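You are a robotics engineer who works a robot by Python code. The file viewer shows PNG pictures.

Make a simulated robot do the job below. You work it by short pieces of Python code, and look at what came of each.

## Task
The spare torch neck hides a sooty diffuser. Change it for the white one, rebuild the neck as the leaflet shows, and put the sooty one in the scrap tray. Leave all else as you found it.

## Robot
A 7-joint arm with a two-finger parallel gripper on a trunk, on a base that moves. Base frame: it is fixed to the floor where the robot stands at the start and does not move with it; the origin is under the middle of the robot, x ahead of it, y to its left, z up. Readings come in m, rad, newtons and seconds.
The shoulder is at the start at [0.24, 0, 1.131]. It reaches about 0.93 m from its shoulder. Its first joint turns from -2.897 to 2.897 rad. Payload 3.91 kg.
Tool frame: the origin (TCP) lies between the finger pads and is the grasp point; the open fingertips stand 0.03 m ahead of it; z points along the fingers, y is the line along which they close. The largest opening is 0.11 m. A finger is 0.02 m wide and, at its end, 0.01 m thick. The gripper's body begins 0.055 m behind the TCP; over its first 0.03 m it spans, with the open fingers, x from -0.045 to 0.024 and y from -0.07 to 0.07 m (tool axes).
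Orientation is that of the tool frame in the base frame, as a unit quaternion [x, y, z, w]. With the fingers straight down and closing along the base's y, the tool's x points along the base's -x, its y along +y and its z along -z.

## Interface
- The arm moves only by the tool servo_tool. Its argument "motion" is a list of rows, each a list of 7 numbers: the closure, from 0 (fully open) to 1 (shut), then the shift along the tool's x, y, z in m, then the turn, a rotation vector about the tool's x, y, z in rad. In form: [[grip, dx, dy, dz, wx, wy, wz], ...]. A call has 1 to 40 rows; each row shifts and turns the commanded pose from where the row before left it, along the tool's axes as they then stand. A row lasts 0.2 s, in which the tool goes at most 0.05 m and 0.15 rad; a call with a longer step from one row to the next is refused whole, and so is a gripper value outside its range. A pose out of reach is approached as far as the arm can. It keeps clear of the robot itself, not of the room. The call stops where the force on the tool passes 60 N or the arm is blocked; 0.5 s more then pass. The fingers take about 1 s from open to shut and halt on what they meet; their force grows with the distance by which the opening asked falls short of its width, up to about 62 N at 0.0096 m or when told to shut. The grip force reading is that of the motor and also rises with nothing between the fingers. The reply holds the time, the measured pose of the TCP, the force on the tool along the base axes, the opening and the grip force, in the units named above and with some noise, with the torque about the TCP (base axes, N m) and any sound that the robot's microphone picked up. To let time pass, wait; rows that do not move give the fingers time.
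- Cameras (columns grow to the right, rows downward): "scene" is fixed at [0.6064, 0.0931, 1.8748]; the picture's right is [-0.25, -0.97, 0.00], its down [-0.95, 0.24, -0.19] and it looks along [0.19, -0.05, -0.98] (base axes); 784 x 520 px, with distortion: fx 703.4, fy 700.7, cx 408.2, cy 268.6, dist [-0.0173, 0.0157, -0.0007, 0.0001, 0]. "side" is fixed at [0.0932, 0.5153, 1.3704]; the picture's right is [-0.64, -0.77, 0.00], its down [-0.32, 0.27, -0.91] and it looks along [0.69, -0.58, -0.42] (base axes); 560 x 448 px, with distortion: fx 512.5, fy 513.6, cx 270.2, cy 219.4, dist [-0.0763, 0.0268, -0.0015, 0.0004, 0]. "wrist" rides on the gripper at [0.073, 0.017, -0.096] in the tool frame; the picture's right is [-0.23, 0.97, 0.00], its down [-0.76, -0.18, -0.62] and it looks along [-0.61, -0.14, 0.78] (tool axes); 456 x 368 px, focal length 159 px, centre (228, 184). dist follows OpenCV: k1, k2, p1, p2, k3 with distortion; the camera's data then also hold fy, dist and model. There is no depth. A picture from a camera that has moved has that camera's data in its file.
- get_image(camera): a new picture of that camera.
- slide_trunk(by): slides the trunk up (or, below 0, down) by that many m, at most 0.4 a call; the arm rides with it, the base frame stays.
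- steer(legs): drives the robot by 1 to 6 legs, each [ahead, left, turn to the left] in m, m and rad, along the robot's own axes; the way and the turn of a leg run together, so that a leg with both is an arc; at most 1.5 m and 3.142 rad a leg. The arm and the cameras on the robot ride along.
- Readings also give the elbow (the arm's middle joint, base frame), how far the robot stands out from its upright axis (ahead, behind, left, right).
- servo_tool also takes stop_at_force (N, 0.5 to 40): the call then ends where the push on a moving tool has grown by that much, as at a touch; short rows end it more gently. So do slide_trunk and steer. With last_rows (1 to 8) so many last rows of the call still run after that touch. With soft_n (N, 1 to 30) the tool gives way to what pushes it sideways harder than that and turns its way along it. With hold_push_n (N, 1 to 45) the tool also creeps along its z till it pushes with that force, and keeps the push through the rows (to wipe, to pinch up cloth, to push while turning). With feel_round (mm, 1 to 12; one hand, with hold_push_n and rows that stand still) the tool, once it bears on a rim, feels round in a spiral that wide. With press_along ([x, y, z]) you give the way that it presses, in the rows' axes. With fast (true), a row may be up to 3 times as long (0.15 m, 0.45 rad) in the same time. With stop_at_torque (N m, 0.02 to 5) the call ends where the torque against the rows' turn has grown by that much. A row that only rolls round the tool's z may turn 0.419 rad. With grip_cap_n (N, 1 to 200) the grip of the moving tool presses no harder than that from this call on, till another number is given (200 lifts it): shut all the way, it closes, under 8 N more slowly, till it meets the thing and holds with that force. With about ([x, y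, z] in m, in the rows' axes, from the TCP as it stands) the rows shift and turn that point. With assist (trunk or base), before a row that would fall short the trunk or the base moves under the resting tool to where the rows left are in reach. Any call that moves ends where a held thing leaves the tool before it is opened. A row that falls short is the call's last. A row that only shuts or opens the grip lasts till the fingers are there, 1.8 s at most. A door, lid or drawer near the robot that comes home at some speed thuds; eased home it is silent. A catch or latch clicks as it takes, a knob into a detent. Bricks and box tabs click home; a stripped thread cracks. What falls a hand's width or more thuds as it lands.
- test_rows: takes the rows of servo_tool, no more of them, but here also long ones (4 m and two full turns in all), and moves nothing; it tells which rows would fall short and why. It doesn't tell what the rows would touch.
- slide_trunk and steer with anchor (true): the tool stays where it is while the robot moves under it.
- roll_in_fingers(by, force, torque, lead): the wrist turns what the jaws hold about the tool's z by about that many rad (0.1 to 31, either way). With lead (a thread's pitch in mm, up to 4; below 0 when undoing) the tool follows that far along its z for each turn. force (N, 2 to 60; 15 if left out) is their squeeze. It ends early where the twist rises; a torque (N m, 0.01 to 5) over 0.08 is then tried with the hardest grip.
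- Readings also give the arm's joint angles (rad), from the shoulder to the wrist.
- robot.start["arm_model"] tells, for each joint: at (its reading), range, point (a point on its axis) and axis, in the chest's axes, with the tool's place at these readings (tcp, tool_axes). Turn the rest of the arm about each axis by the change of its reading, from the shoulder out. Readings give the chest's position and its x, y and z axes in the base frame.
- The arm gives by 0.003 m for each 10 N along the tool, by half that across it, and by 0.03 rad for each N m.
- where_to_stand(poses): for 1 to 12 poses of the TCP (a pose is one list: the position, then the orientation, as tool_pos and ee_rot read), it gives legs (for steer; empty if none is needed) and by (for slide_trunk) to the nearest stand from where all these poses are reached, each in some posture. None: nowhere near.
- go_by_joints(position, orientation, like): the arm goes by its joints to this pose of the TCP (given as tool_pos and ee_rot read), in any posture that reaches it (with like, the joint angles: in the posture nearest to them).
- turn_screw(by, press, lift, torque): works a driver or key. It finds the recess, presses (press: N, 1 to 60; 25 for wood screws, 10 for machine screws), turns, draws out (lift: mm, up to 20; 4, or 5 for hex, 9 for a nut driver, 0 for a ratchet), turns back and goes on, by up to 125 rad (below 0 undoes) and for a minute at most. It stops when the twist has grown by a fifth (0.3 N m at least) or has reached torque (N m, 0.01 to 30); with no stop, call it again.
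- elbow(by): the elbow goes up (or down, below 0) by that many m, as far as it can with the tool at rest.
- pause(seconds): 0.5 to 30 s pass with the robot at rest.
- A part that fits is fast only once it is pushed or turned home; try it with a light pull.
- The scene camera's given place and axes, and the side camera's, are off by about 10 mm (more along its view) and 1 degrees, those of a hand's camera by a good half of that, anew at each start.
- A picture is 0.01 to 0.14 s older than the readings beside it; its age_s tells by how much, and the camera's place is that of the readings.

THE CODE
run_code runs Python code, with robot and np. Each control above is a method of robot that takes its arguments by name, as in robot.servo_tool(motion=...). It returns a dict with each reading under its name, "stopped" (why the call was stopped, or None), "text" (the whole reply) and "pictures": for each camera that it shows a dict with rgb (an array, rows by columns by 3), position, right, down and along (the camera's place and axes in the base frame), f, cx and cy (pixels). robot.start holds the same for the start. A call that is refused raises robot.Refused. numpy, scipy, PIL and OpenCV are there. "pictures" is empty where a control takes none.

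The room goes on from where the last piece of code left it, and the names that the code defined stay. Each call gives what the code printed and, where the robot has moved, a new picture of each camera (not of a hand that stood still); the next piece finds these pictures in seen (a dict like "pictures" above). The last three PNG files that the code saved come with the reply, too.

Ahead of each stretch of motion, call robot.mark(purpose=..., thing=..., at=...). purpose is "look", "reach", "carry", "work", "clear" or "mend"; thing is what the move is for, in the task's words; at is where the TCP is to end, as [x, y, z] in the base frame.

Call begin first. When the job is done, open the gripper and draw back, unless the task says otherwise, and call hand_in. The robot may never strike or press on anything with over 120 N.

Request:
begin()

```text
The code runs in /workdir/runs/start0.
t: 0.0
tool_pos: [0.4681, -0.2028, 1.2288]
ee_rot: [-0.001, 1.0, 0.0, 0.0]
wrist_force: [-1.2, 0.0, -0.1]
wrist_torque: [-0.02, 0.04, -0.01]
finger_gap: 0.1098
grip_force: 0.0
joint angles: [-0.534, 2.042, 0.906, 2.061, -2.325, -1.845, -1.801]
elbow: [0.5208, 0.1346, 1.3136]
trunk travel left (down, up): [-0.646, 0.036]
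robot x, y, heading: [-0.0006, 0.0004, -0.003]
stands out: [0.595, 0.34, 0.34, 0.34]
chest position: [0.1409, 0.0006, 1.1311]
chest axes: [[1.0, 0.0, 0.0], [0.0, 1.0, 0.0], [0.0, 0.0, 1.0]]
at 0 s; pictures: scene, wrist, side
```

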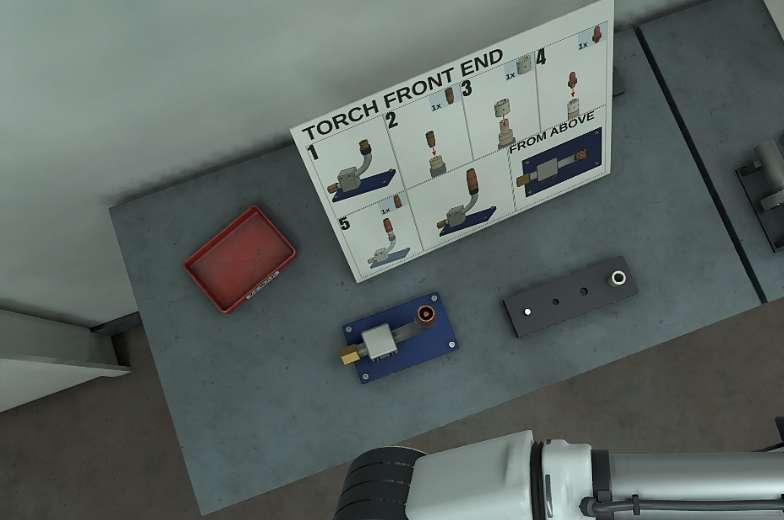

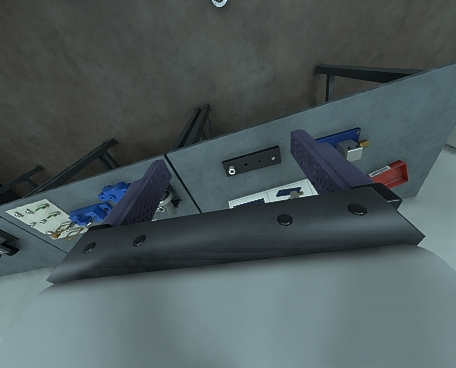

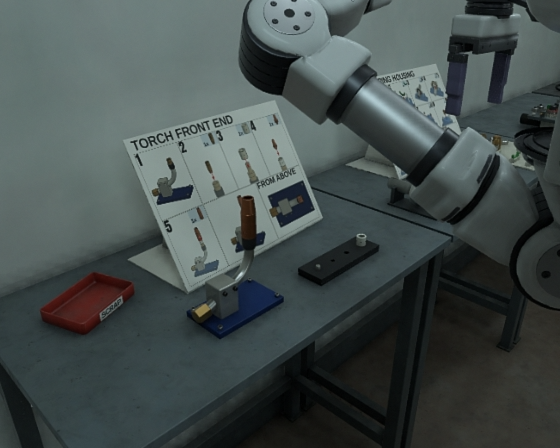

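```python
from PIL import Image
import cv2, json
st=robot.start
print(st.keys())
print(st['arm_model'])
for k,v in st['pictures'].items():
    print(k,{a:(b if a!='rgb' else b.shape) for a,b in v.items()})
def crop(img,box,s,name):
    im=Image.fromarray(img).crop(box); im=im.resize((int(im.width*s),int(im.height*s)),Image.BICUBIC); im.save(name)
crop(st['pictures']['scene']['rgb'],(280,0,630,290),4,'a.png')
crop(st['pictures']['scene']['rgb'],(320,240,660,400),4,'b.png')
crop(st['pictures']['side']['rgb'],(110,90,400,350),4.5,'c.png')
```

```text
dict_keys(['stopped', 'text', 't', 'tool_pos', 'ee_rot', 'wrist_force', 'wrist_torque', 'finger_gap', 'grip_force', 'joint angles', 'elbow', 'trunk travel left (down, up)', 'robot x, y, heading', 'stands out', 'chest position', 'chest axes', 'pictures', 'arm_model'])
{'at': [-0.53459, 2.04221, 0.906, 2.06193, -2.32565, -1.84429, -1.80153], 'range': [[-2.86234, 2.86234], [-1.15192, 2.16421], [-2.56563, 2.56563], [0.03491, 2.56563], [-2.86234, 2.86234], [-2.00713, 2.00713], [-3.00197, 3.00197]], 'point': [[0.1, 0.0, 0.1], [0.1, 0.0, 0.0], [0.1828, 0.049, 0.0491], [0.3816, 0.1345, 0.1829], [0.3827, 0.027, 0.2373], [0.3287, -0.2024, 0.3035], [0.3287, -0.2025, 0.2335]], 'axis': [[0.0, 0.0, -1.0], [0.5094, -0.8605, 0.0], [0.7666, 0.4539, 0.4542], [0.6219, -0.3487, -0.7012], [-0.2206, -0.9371, 0.2704], [-0.9734, 0.2291, -0.0001], [0.0, -0.0003, -1.0]], 'slides': [False, False, False, False, False, False, False], 'tcp': [0.3287, -0.2025, 0.0985], 'tool_axes': [[-1.0, 0.0004, 0.0], [0.0004, 1.0, -0.0003], [0.0, -0.0003, -1.0]]}
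scene {'position': array([0.6064, 0.0931, 1.8748]), 'right': array([-0.2463, -0.9692,  0.    ]), 'down': array([-0.9513,  0.2418, -0.1914]), 'along': array([ 0.1855, -0.0471, -0.9815]), 'f': 703.4, 'cx': 408.2, 'cy': 268.6, 'fy': 700.7, 'dist': array([-0.0173,  0.0157, -0.0007,  0.0001,  0.    ]), 'model': 'radial', 'age_s': 0.1, 'rgb': (520, 784, 3)}
wrist {'position': array([ 0.3953, -0.1852,  1.3242]), 'right': array([ 0.2272,  0.9739, -0.001 ]), 'down': array([ 0.7615, -0.177 ,  0.6236]), 'along': array([ 0.6071, -0.1423, -0.7818]), 'f': 158.8, 'cx': 228.0, 'cy': 184.0, 'age_s': 0.095, 'rgb': (368, 456, 3)}
side {'position': array([0.0932, 0.5153, 1.3704]), 'right': array([-0.6434, -0.7655,  0.    ]), 'down': array([-0.3212,  0.2699, -0.9077]), 'along': array([ 0.6949, -0.584 , -0.4195]), 'f': 512.5, 'cx': 270.2, 'cy': 219.4, 'fy': 513.6, 'dist': array([-0.0763,  0.0268, -0.0015,  0.0004,  0.    ]), 'model': 'radial', 'age_s': 0.098, 'rgb': (448, 560, 3)}
at 0 s; pictures: a.png, b.png, c.png
```

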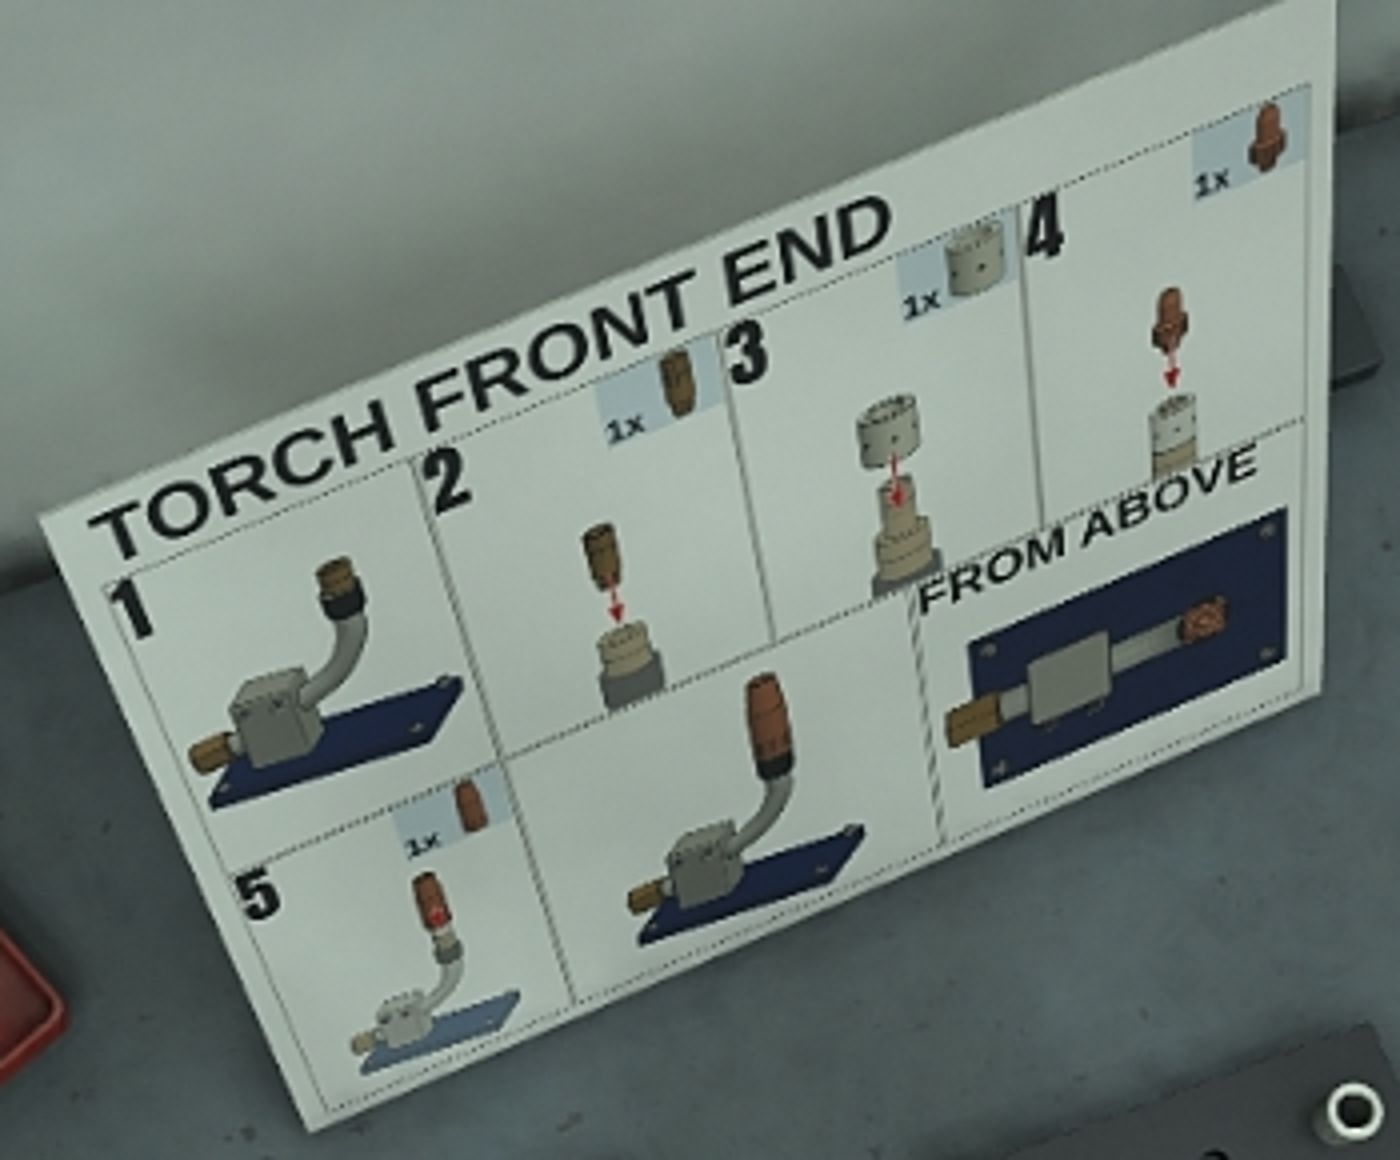

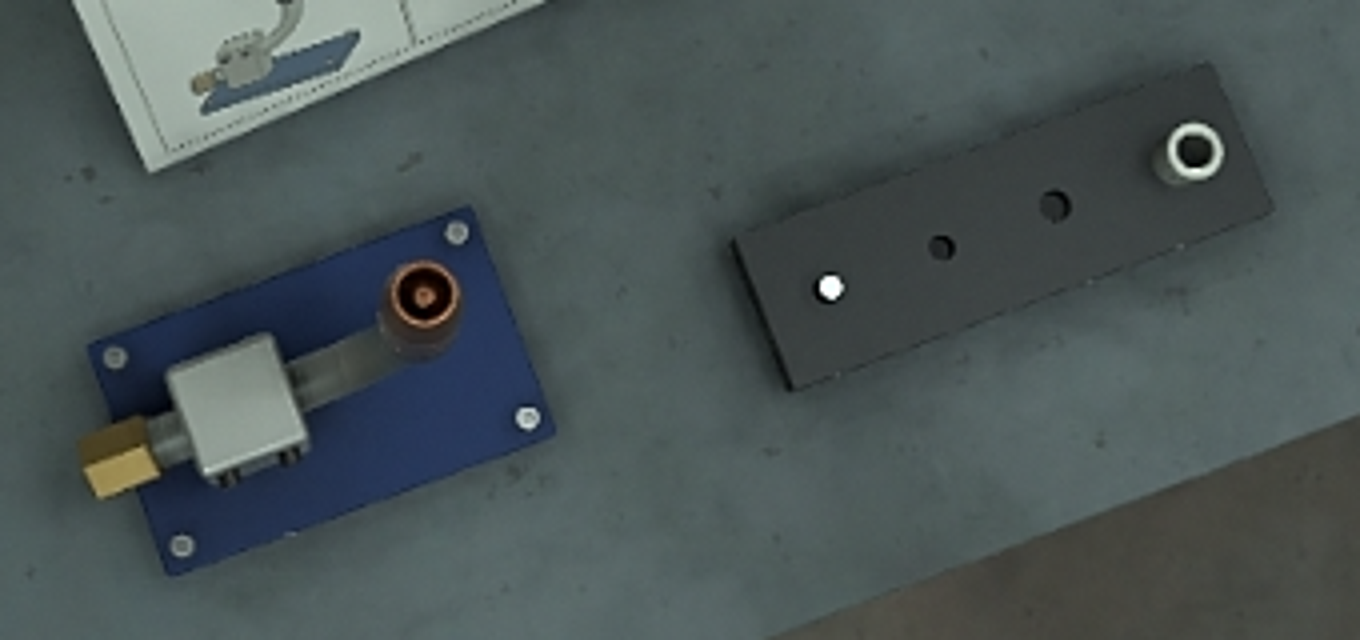

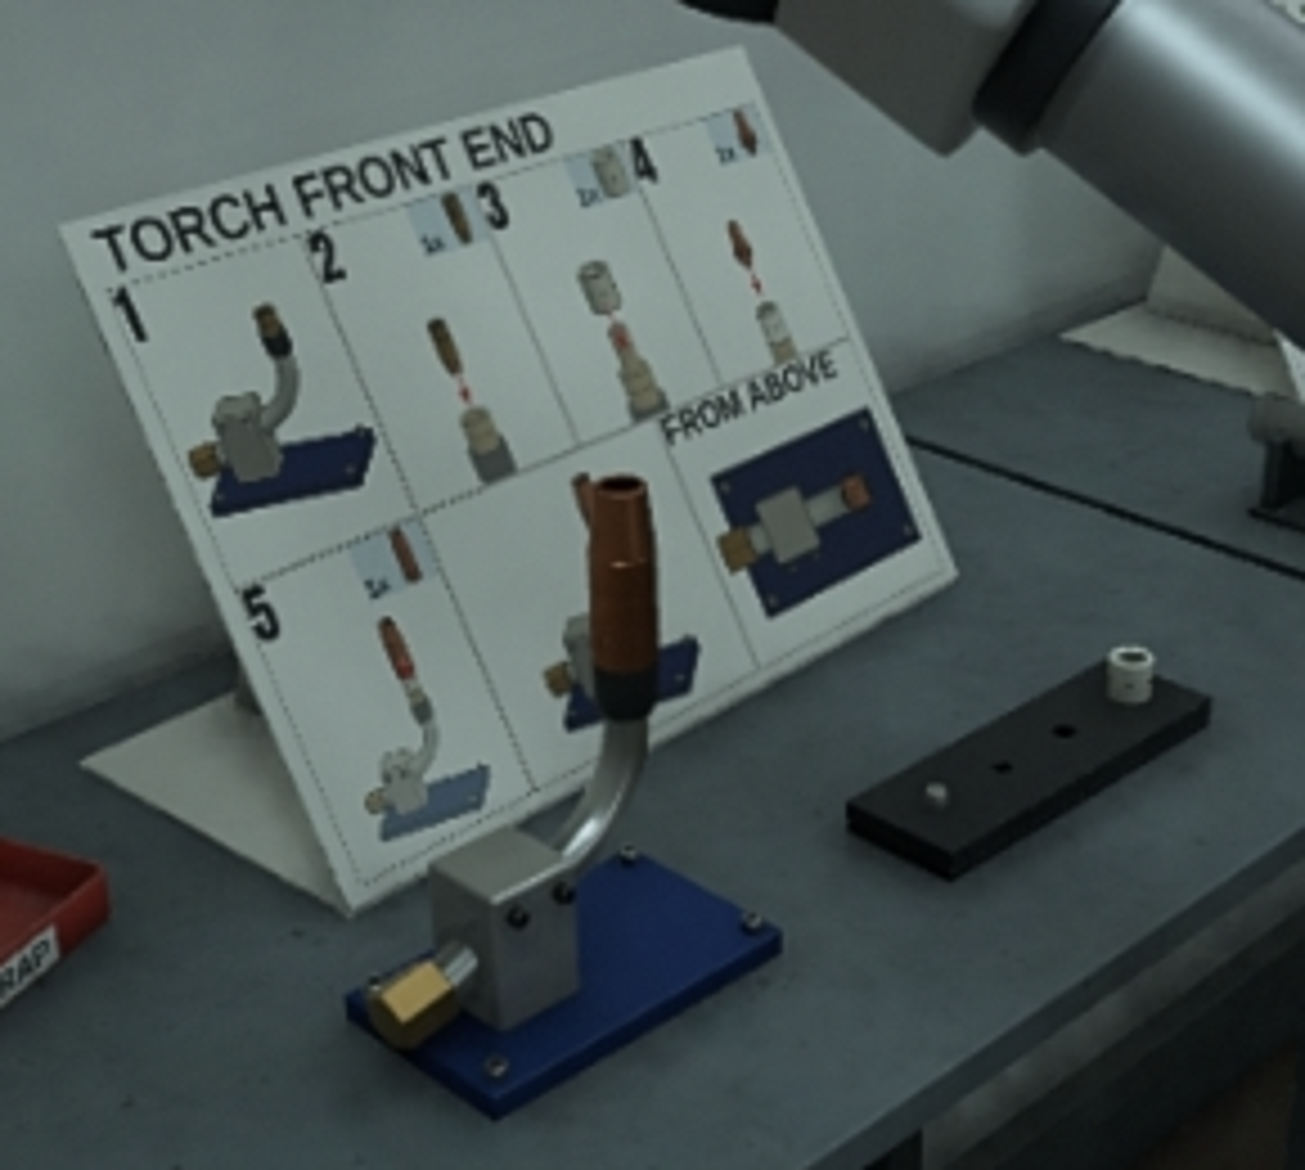

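```python
import time
def avg(cam,n=8):
    ims=[];
    for i in range(n):
        r=robot.get_image(camera=cam); p=r['pictures'][cam]; ims.append(p['rgb'].astype(np.float32))
    q=dict(p); q['rgb']=np.mean(ims,0); q['r']=r
    return q
def crop(img,box,s,name,gain=1.0,gamma=1.0,grid=0):
    x0,y0,x1,y1=box
    a=np.asarray(img,np.float32)[y0:y1,x0:x1]
    a=cv2.resize(a,None,fx=s,fy=s,interpolation=cv2.INTER_CUBIC)
    a=255*np.clip(a*gain/255,0,1)**gamma
    a=np.ascontiguousarray(a.astype(np.uint8))
    if grid:
        for x in range((x0//grid+1)*grid,x1,grid):
            X=int((x-x0+0.5)*s); cv2.line(a,(X,0),(X,10),(255,255,0),1); cv2.putText(a,str(x),(X-12,24),0,0.4,(255,255,0),1)
        for y in range((y0//grid+1)*grid,y1,grid):
            Y=int((y-y0+0.5)*s); cv2.line(a,(0,Y),(10,Y),(255,255,0),1); cv2.putText(a,str(y),(12,Y+4),0,0.4,(255,255,0),1)
    if name: Image.fromarray(a).save(name)
    return a
t0=time.time()
S0=avg('scene',12); D0=avg('side',12); W0=avg('wrist',8)
print(time.time()-t0, W0['r']['text'])
crop(S0['rgb'],(380,20,620,200),6,'a.png',1.3)
crop(D0['rgb'],(180,180,300,345),8,'b.png',1.8,0.8,10)
crop(D0['rgb'],(290,220,390,295),12,'c.png',1.8,0.7,10)
```

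```text
27.036964178085327 taken
at 0 s; pictures: a.png, b.png, c.png
```

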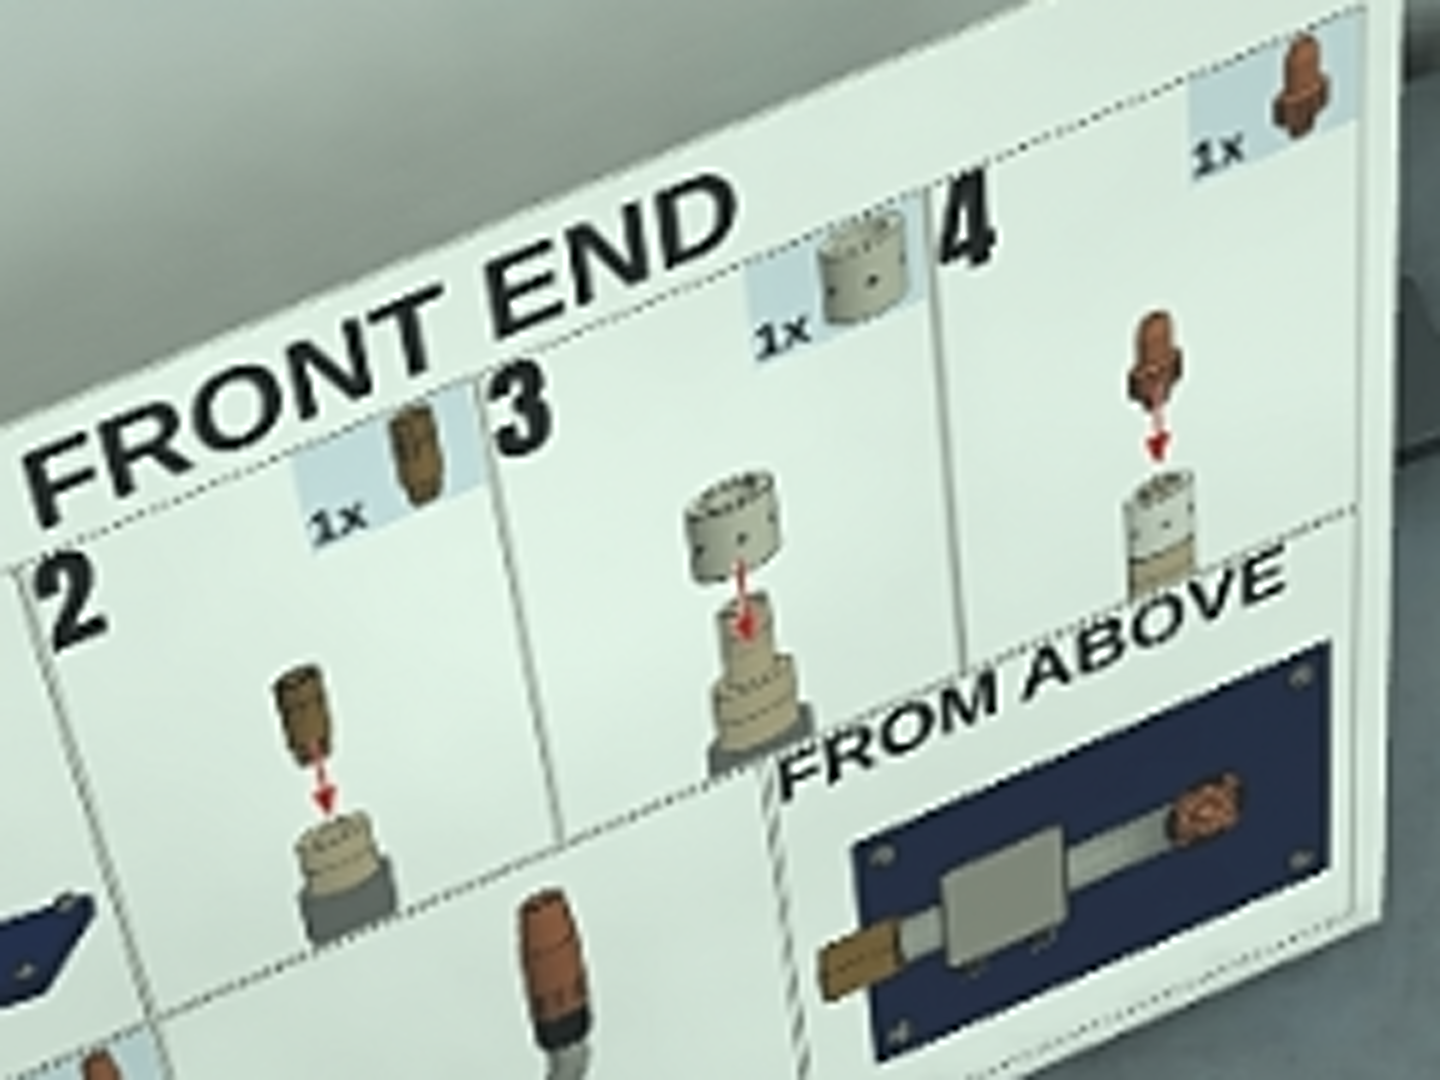

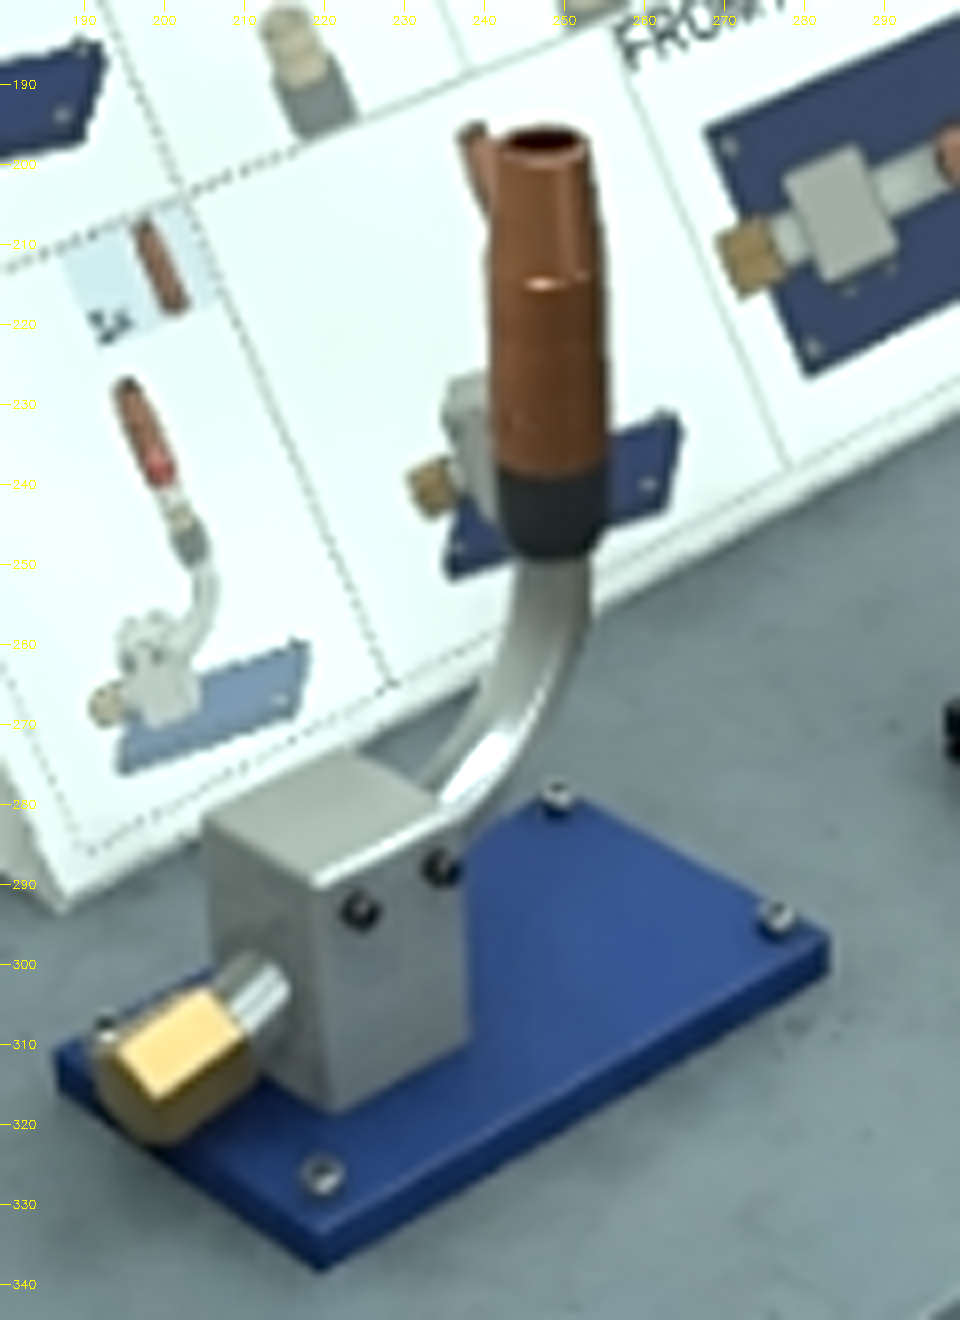

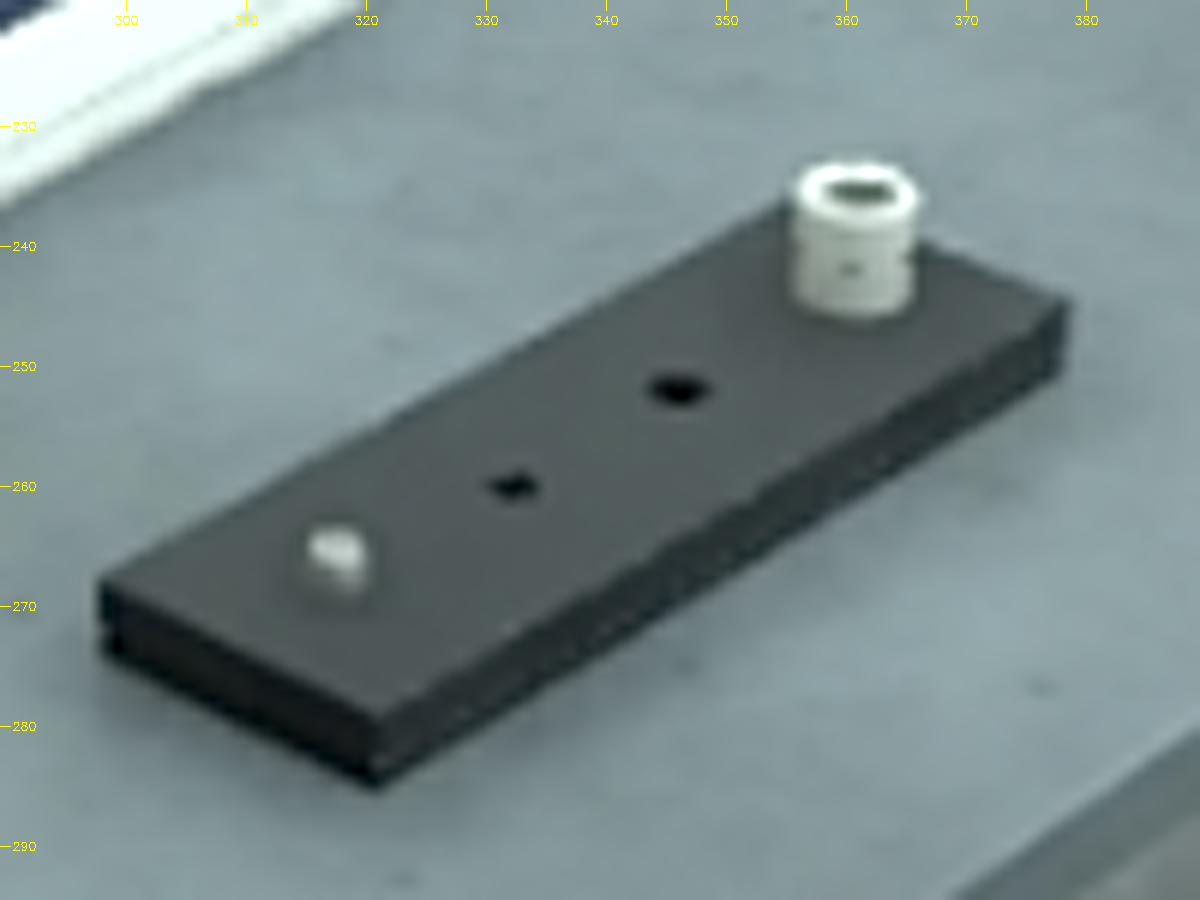

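```python
crop(S0['rgb'],(330,280,470,395),10,'a.png',1.6,0.8,10)
crop(S0['rgb'],(495,245,645,345),9,'b.png',1.6,0.8,10)
crop(W0['rgb'],(200,110,420,215),6,'c.png',1.5,0.8,10)
```

```text
at 0 s; pictures: a.png, b.png, c.png
```

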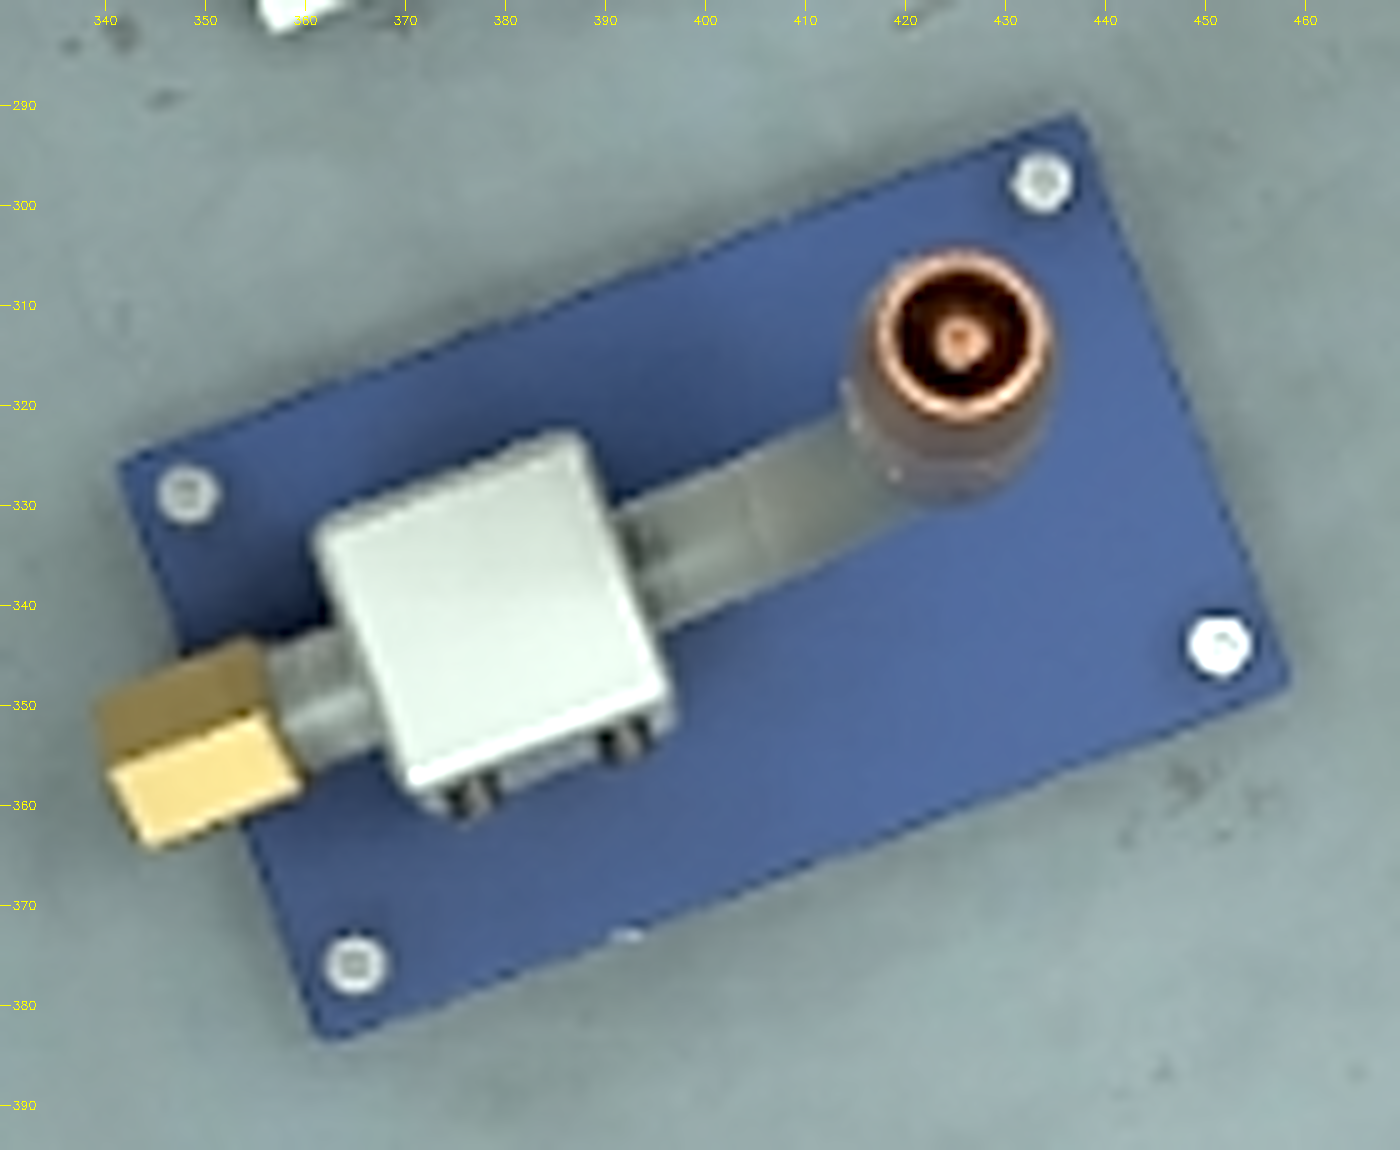

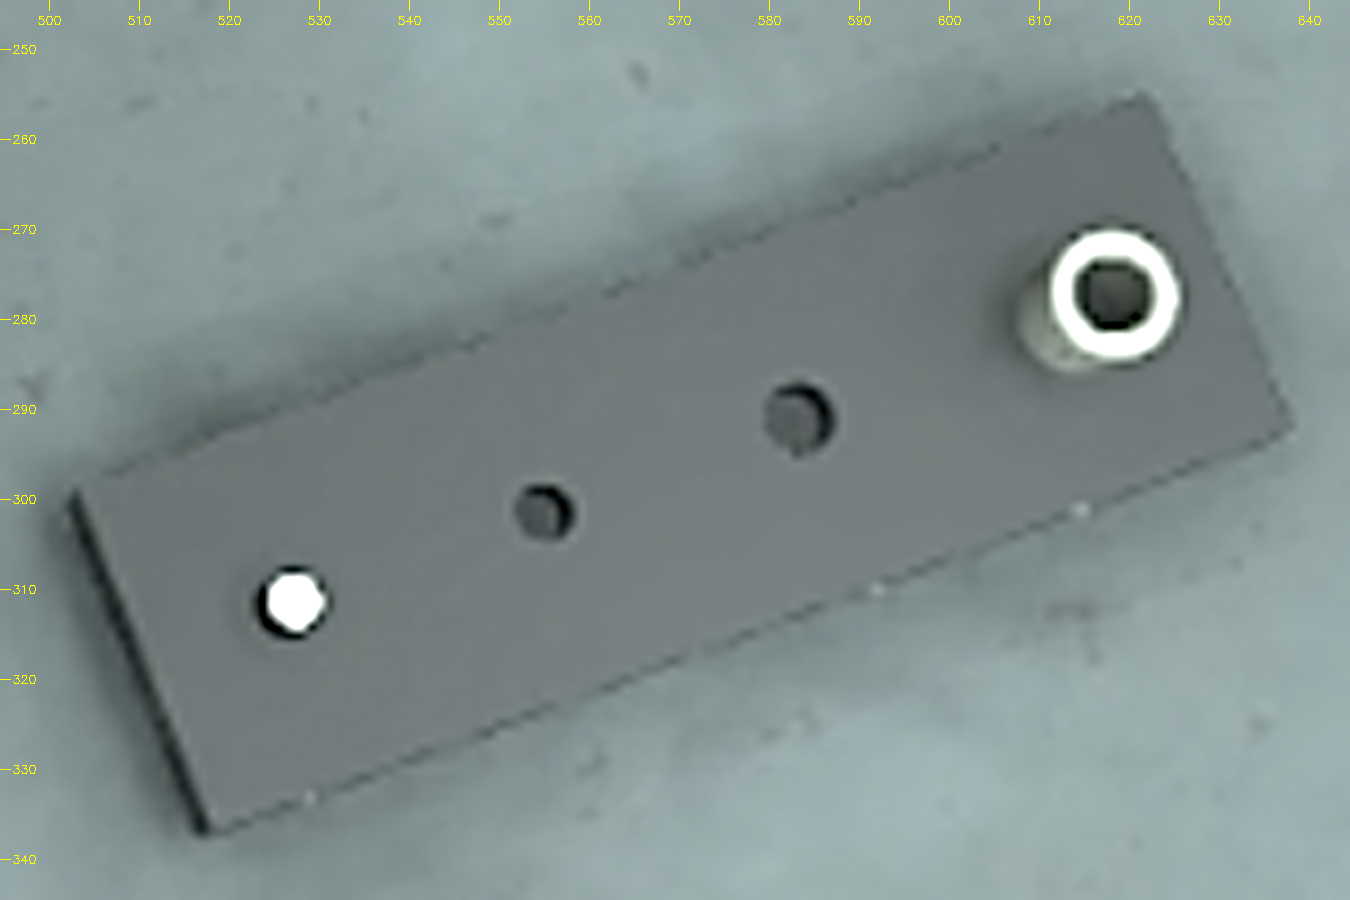

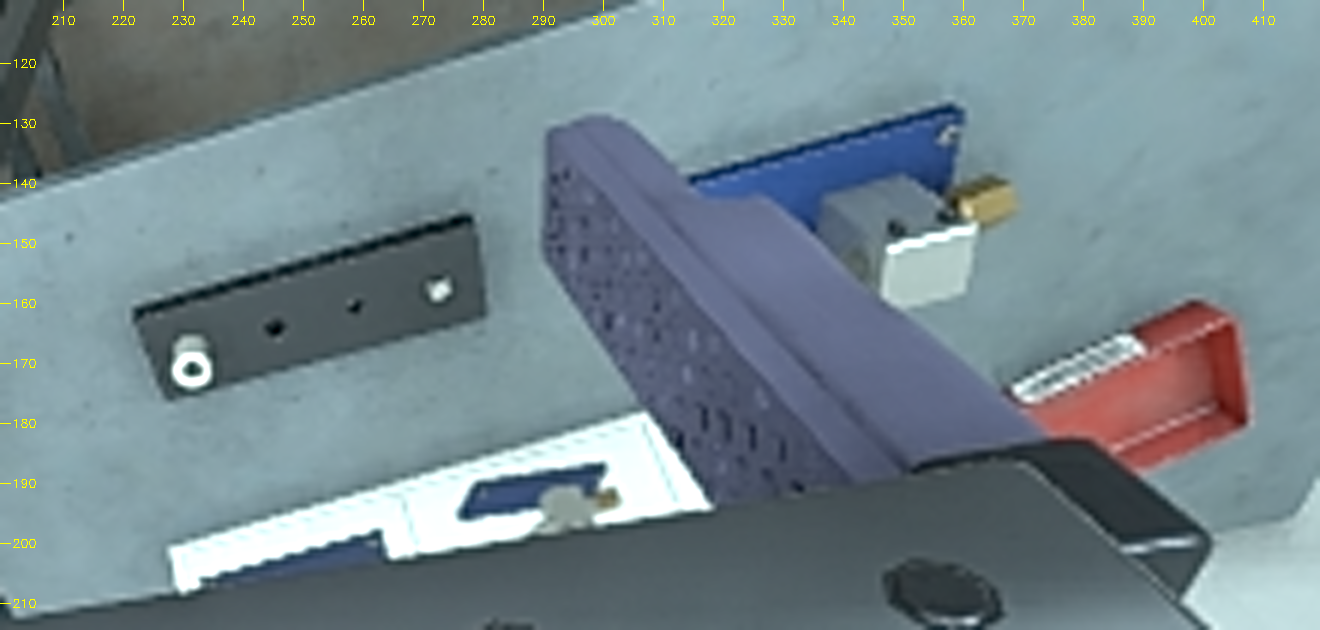

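```python
from scipy.spatial.transform import Rotation as Rot
from scipy.optimize import least_squares
np.set_printoptions(precision=4,suppress=True,linewidth=150)
def camR(p):
    M=np.array([p['right'],p['down'],p['along']]).T
    u,s,vt=np.linalg.svd(M); return u@vt
def toolpose(r): return np.array(r['tool_pos']),Rot.from_quat(r['ee_rot']).as_matrix()
def proj(C,R,p,X):
    X=np.atleast_2d(X); Y=(X-C)@R
    x=Y[:,0]/Y[:,2]; y=Y[:,1]/Y[:,2]
    if 'dist' in p:
        k1,k2,p1,p2,k3=p['dist']; r2=x*x+y*y; g=1+k1*r2+k2*r2*r2+k3*r2**3
        x,y=x*g+2*p1*x*y+p2*(r2+2*x*x), y*g+p1*(r2+2*y*y)+2*p2*x*y
    return np.c_[p['f']*x+p['cx'],p.get('fy',p['f'])*y+p['cy']]
def ray(C,R,p,uv):
    K=np.array([[p['f'],0,p['cx']],[0,p.get('fy',p['f']),p['cy']],[0,0,1]])
    n=cv2.undistortPoints(np.array([[uv]],float),K,np.array(p.get('dist',np.zeros(5)),float))[0,0]
    d=R@np.array([n[0],n[1],1]); return d/np.linalg.norm(d)
def tri(rays):
    A=np.zeros((3,3)); b=np.zeros(3)
    for C,d in rays:
        M=np.eye(3)-np.outer(d,d); A+=M; b+=M@C
    X=np.linalg.solve(A,b)
    return X,[np.linalg.norm(np.cross(X-C,d)) for C,d in rays]
obs={'scene':dict(A=(348.2,328.9),B=(433.8,297.7),C=(451.5,344.1),D=(365.1,375.9),noz=(425.7,313.0),peg=(527.4,311.3),h1=(555.2,301.4),h2=(583.5,291.1),dif=(618.4,277.3),r1=(503.2,298.9),r3=(638.5,292.1),r4=(518.1,337.3)),
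'side':dict(A=(192.9,307.6),B=(249.1,278.9),C=(276.6,293.6),D=(219.8,326.0),noz=(247.4,197.1),peg=(317.6,264.9),h1=(332.3,260.0),h2=(346.1,252.0),dif=(361.0,235.5),r1=(297.7,267.8),r4=(321.0,279.3),r3=(378.8,244.5)),
'w0':dict(peg=(272.8,157.8),h1=(258.7,160.7),h2=(245.3,164.2),dif=(231.5,171.2),D=(357.8,132.0))}
pics={'scene':S0,'side':D0,'w0':W0}
for k in obs['scene']:
    rs=[(pics[c]['position'],ray(pics[c]['position'],camR(pics[c]),pics[c],obs[c][k])) for c in obs if k in obs[c]]
    X,e=tri(rs[:2]); print(k,X,np.array(e), tri(rs)[0] if len(rs)>2 else '')
print(W0['r'].keys()); print({k:v for k,v in W0.items() if k not in('rgb','r')})
crop(D0['rgb'],(420,0,560,140),7,'a.png',1.8,0.7,10)
crop(W0['rgb'],(0,100,456,300),3,'b.png',1.5,0.8,20)
crop(S0['rgb'],(170,190,320,330),7,'c.png',1.5,0.8,10)
```

```text
A [0.7318 0.1499 0.871 ] [0.0001 0.0001] 
B [0.7452 0.0193 0.8705] [0.0005 0.0005] 
C [0.6743 0.0121 0.8704] [0. 0.] 
D [0.6614 0.1429 0.8696] [0.0008 0.0008] [0.6562 0.1444 0.8685]
noz [0.7053 0.0478 1.0545] [0.001 0.001] 
peg [ 0.6916 -0.1052  0.8778] [0.0012 0.0012] [ 0.6861 -0.1038  0.8741]
h1 [ 0.6958 -0.15    0.8705] [0.0018 0.0018] [ 0.6907 -0.1489  0.8667]
h2 [ 0.6998 -0.1941  0.8714] [0.0022 0.0022] [ 0.6949 -0.194   0.8663]
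dif [ 0.7044 -0.2427  0.8914] [0.0026 0.0026] [ 0.6998 -0.2432  0.8856]
r1 [ 0.7183 -0.078   0.8697] [0.0012 0.0012] 
r3 [ 0.6783 -0.2715  0.8709] [0.0028 0.0028] 
r4 [ 0.6597 -0.0834  0.8691] [0.0009 0.0009] 
dict_keys(['stopped', 'text', 'taken', 'pictures'])
{'position': array([ 0.3953, -0.1852,  1.3242]), 'right': array([ 0.2272,  0.9739, -0.001 ]), 'down': array([ 0.7615, -0.177 ,  0.6236]), 'along': array([ 0.6071, -0.1423, -0.7818]), 'f': 158.8, 'cx': 228.0, 'cy': 184.0, 'age_s': 0.095}
at 0 s; pictures: a.png, b.png, c.png
```

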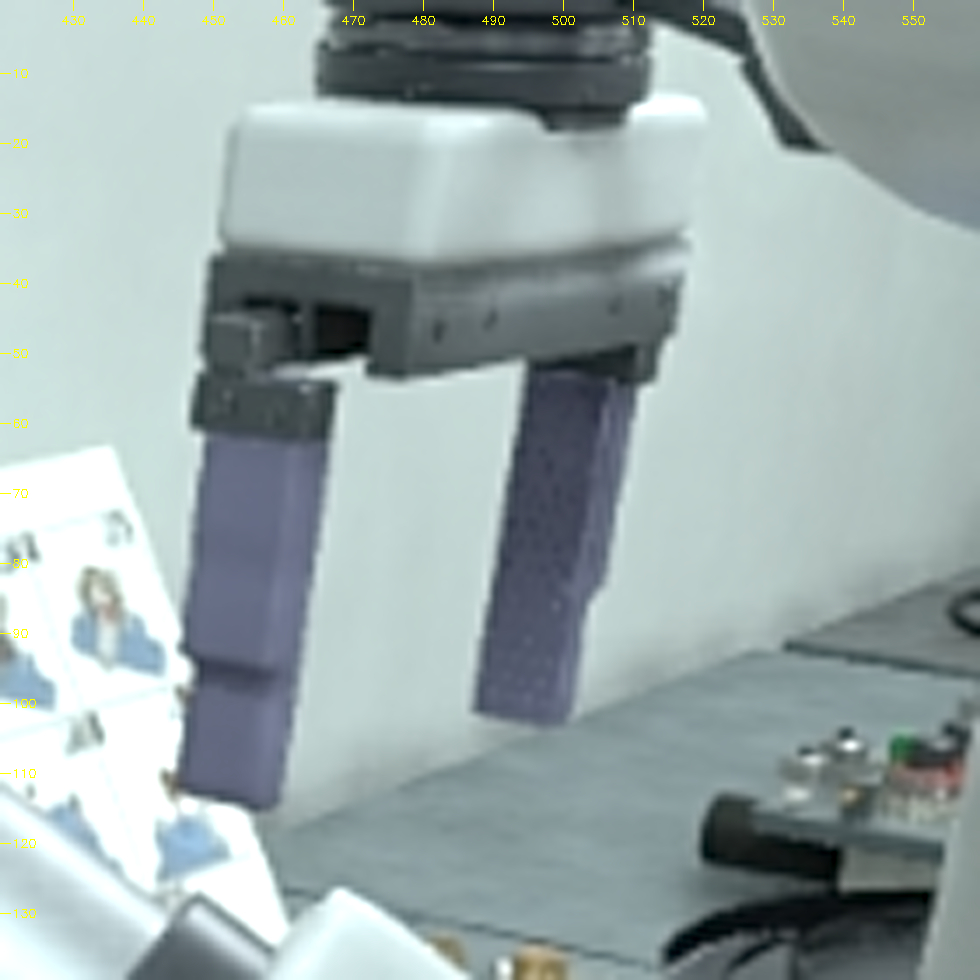

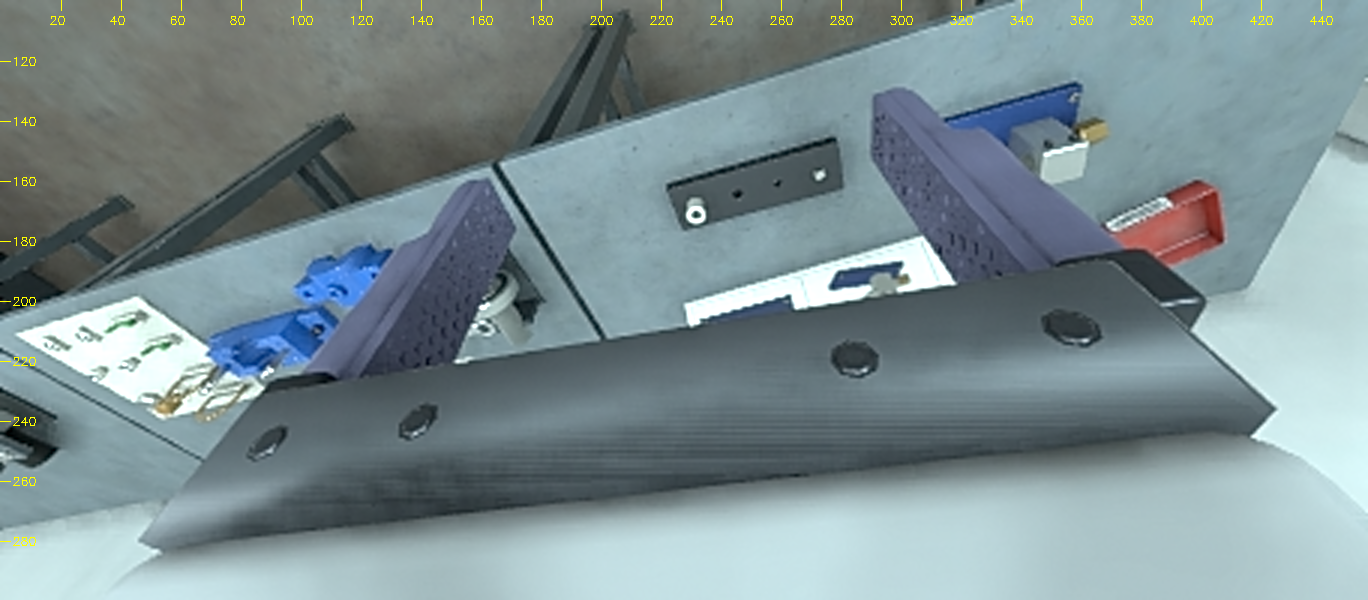

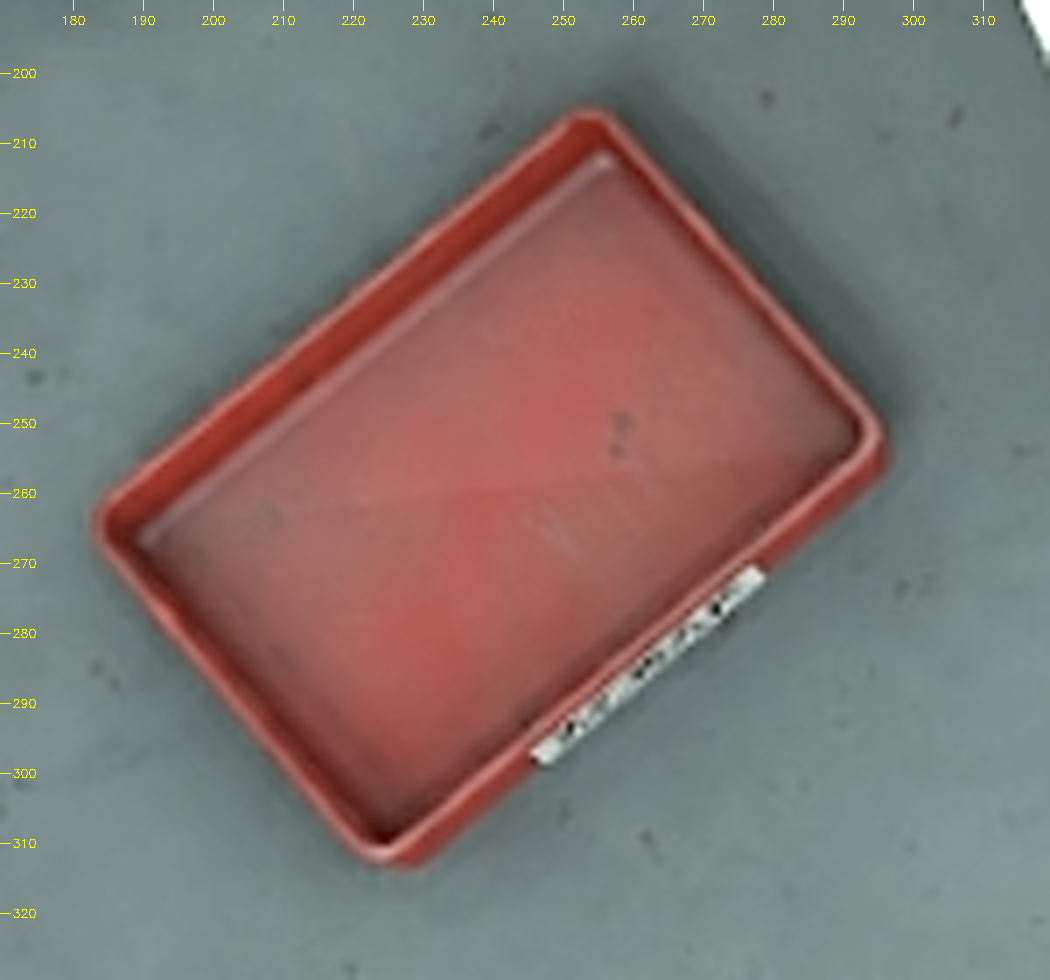

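```python
P0,R0=toolpose(st)
print(P0,R0)
fc=np.array([[sx*0.01,sy*0.055,0.03] for sy in(1,-1) for sx in (1,-1)])
print(fc)
print(proj(W0['position'],camR(W0),W0,P0+fc@R0.T))
print(proj(D0['position'],camR(D0),D0,P0+fc@R0.T))
print('cam in tool',R0.T@(W0['position']-P0), R0.T@camR(W0))
for k,a,b in [('LT',(290,128.5),(123.5,139.5)),('LB',(357.5,282.5),(187.3,293.5)),('RB',(610,173),(322.5,217.5)),('RT',(613.5,-4),(274.5,100.3)),('tray1',(183,264),(41,309)),('tray2',(223.5,312),(85,323)),('tray3',(295,251),(135,286)),('tray4',(254,205),(95,272))]:
    print(k,tri([(S0['position'],ray(S0['position'],camR(S0),S0,a)),(D0['position'],ray(D0['position'],camR(D0),D0,b))]))
crop(W0['rgb'],(140,145,190,195),18,'a.png',1.8,0.7,5)
crop(W0['rgb'],(275,118,325,168),18,'b.png',1.8,0.7,5)
crop(D0['rgb'],(435,80,515,125),15,'c.png',1.8,0.7,5)
```

```text
[ 0.4681 -0.2028  1.2288] [[-1.    -0.002  0.   ]
 [-0.002  1.     0.   ]
 [-0.     0.    -1.   ]]
[[ 0.01   0.055  0.03 ]
 [-0.01   0.055  0.03 ]
 [ 0.01  -0.055  0.03 ]
 [-0.01  -0.055  0.03 ]]
[[289.6418 138.9806]
 [289.4984 159.719 ]
 [166.9868 165.1085]
 [176.2372 181.785 ]]
[[464.0681 119.35  ]
 [451.5805 116.6795]
 [501.6921 108.6641]
 [489.6914 106.3823]]
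cam in tool [ 0.0728  0.0177 -0.0954] [[-0.2291 -0.7611 -0.6068]
 [ 0.9734 -0.1785 -0.1436]
 [ 0.001  -0.6236  0.7818]]
LT (array([0.9408, 0.1467, 1.1181]), [np.float64(0.0006106249718440225), np.float64(0.0006106249718440803)])
LB (array([0.7974, 0.1218, 0.8549]), [np.float64(0.00017313664151191093), np.float64(0.0001731366415118682)])
RB (array([ 0.8629, -0.2891,  0.8636]), [np.float64(0.003665606847816023), np.float64(0.0036656068478159343)])
RT (array([ 1.0068, -0.2619,  1.1217]), [np.float64(0.0027984004868735735), np.float64(0.0027984004868733276)])
tray1 (array([0.8806, 0.358 , 0.8796]), [np.float64(0.0013248270754302636), np.float64(0.0013248270754302287)])
tray2 (array([0.7973, 0.3149, 0.8785]), [np.float64(0.001738072920207623), np.float64(0.0017380729202076035)])
tray3 (array([0.861 , 0.1964, 0.8704]), [np.float64(0.0028131469163482766), np.float64(0.0028131469163482498)])
tray4 (array([0.9413, 0.2386, 0.8792]), [np.float64(0.003128101948719769), np.float64(0.0031281019487197624)])
at 0 s; pictures: a.png, b.png, c.png
```

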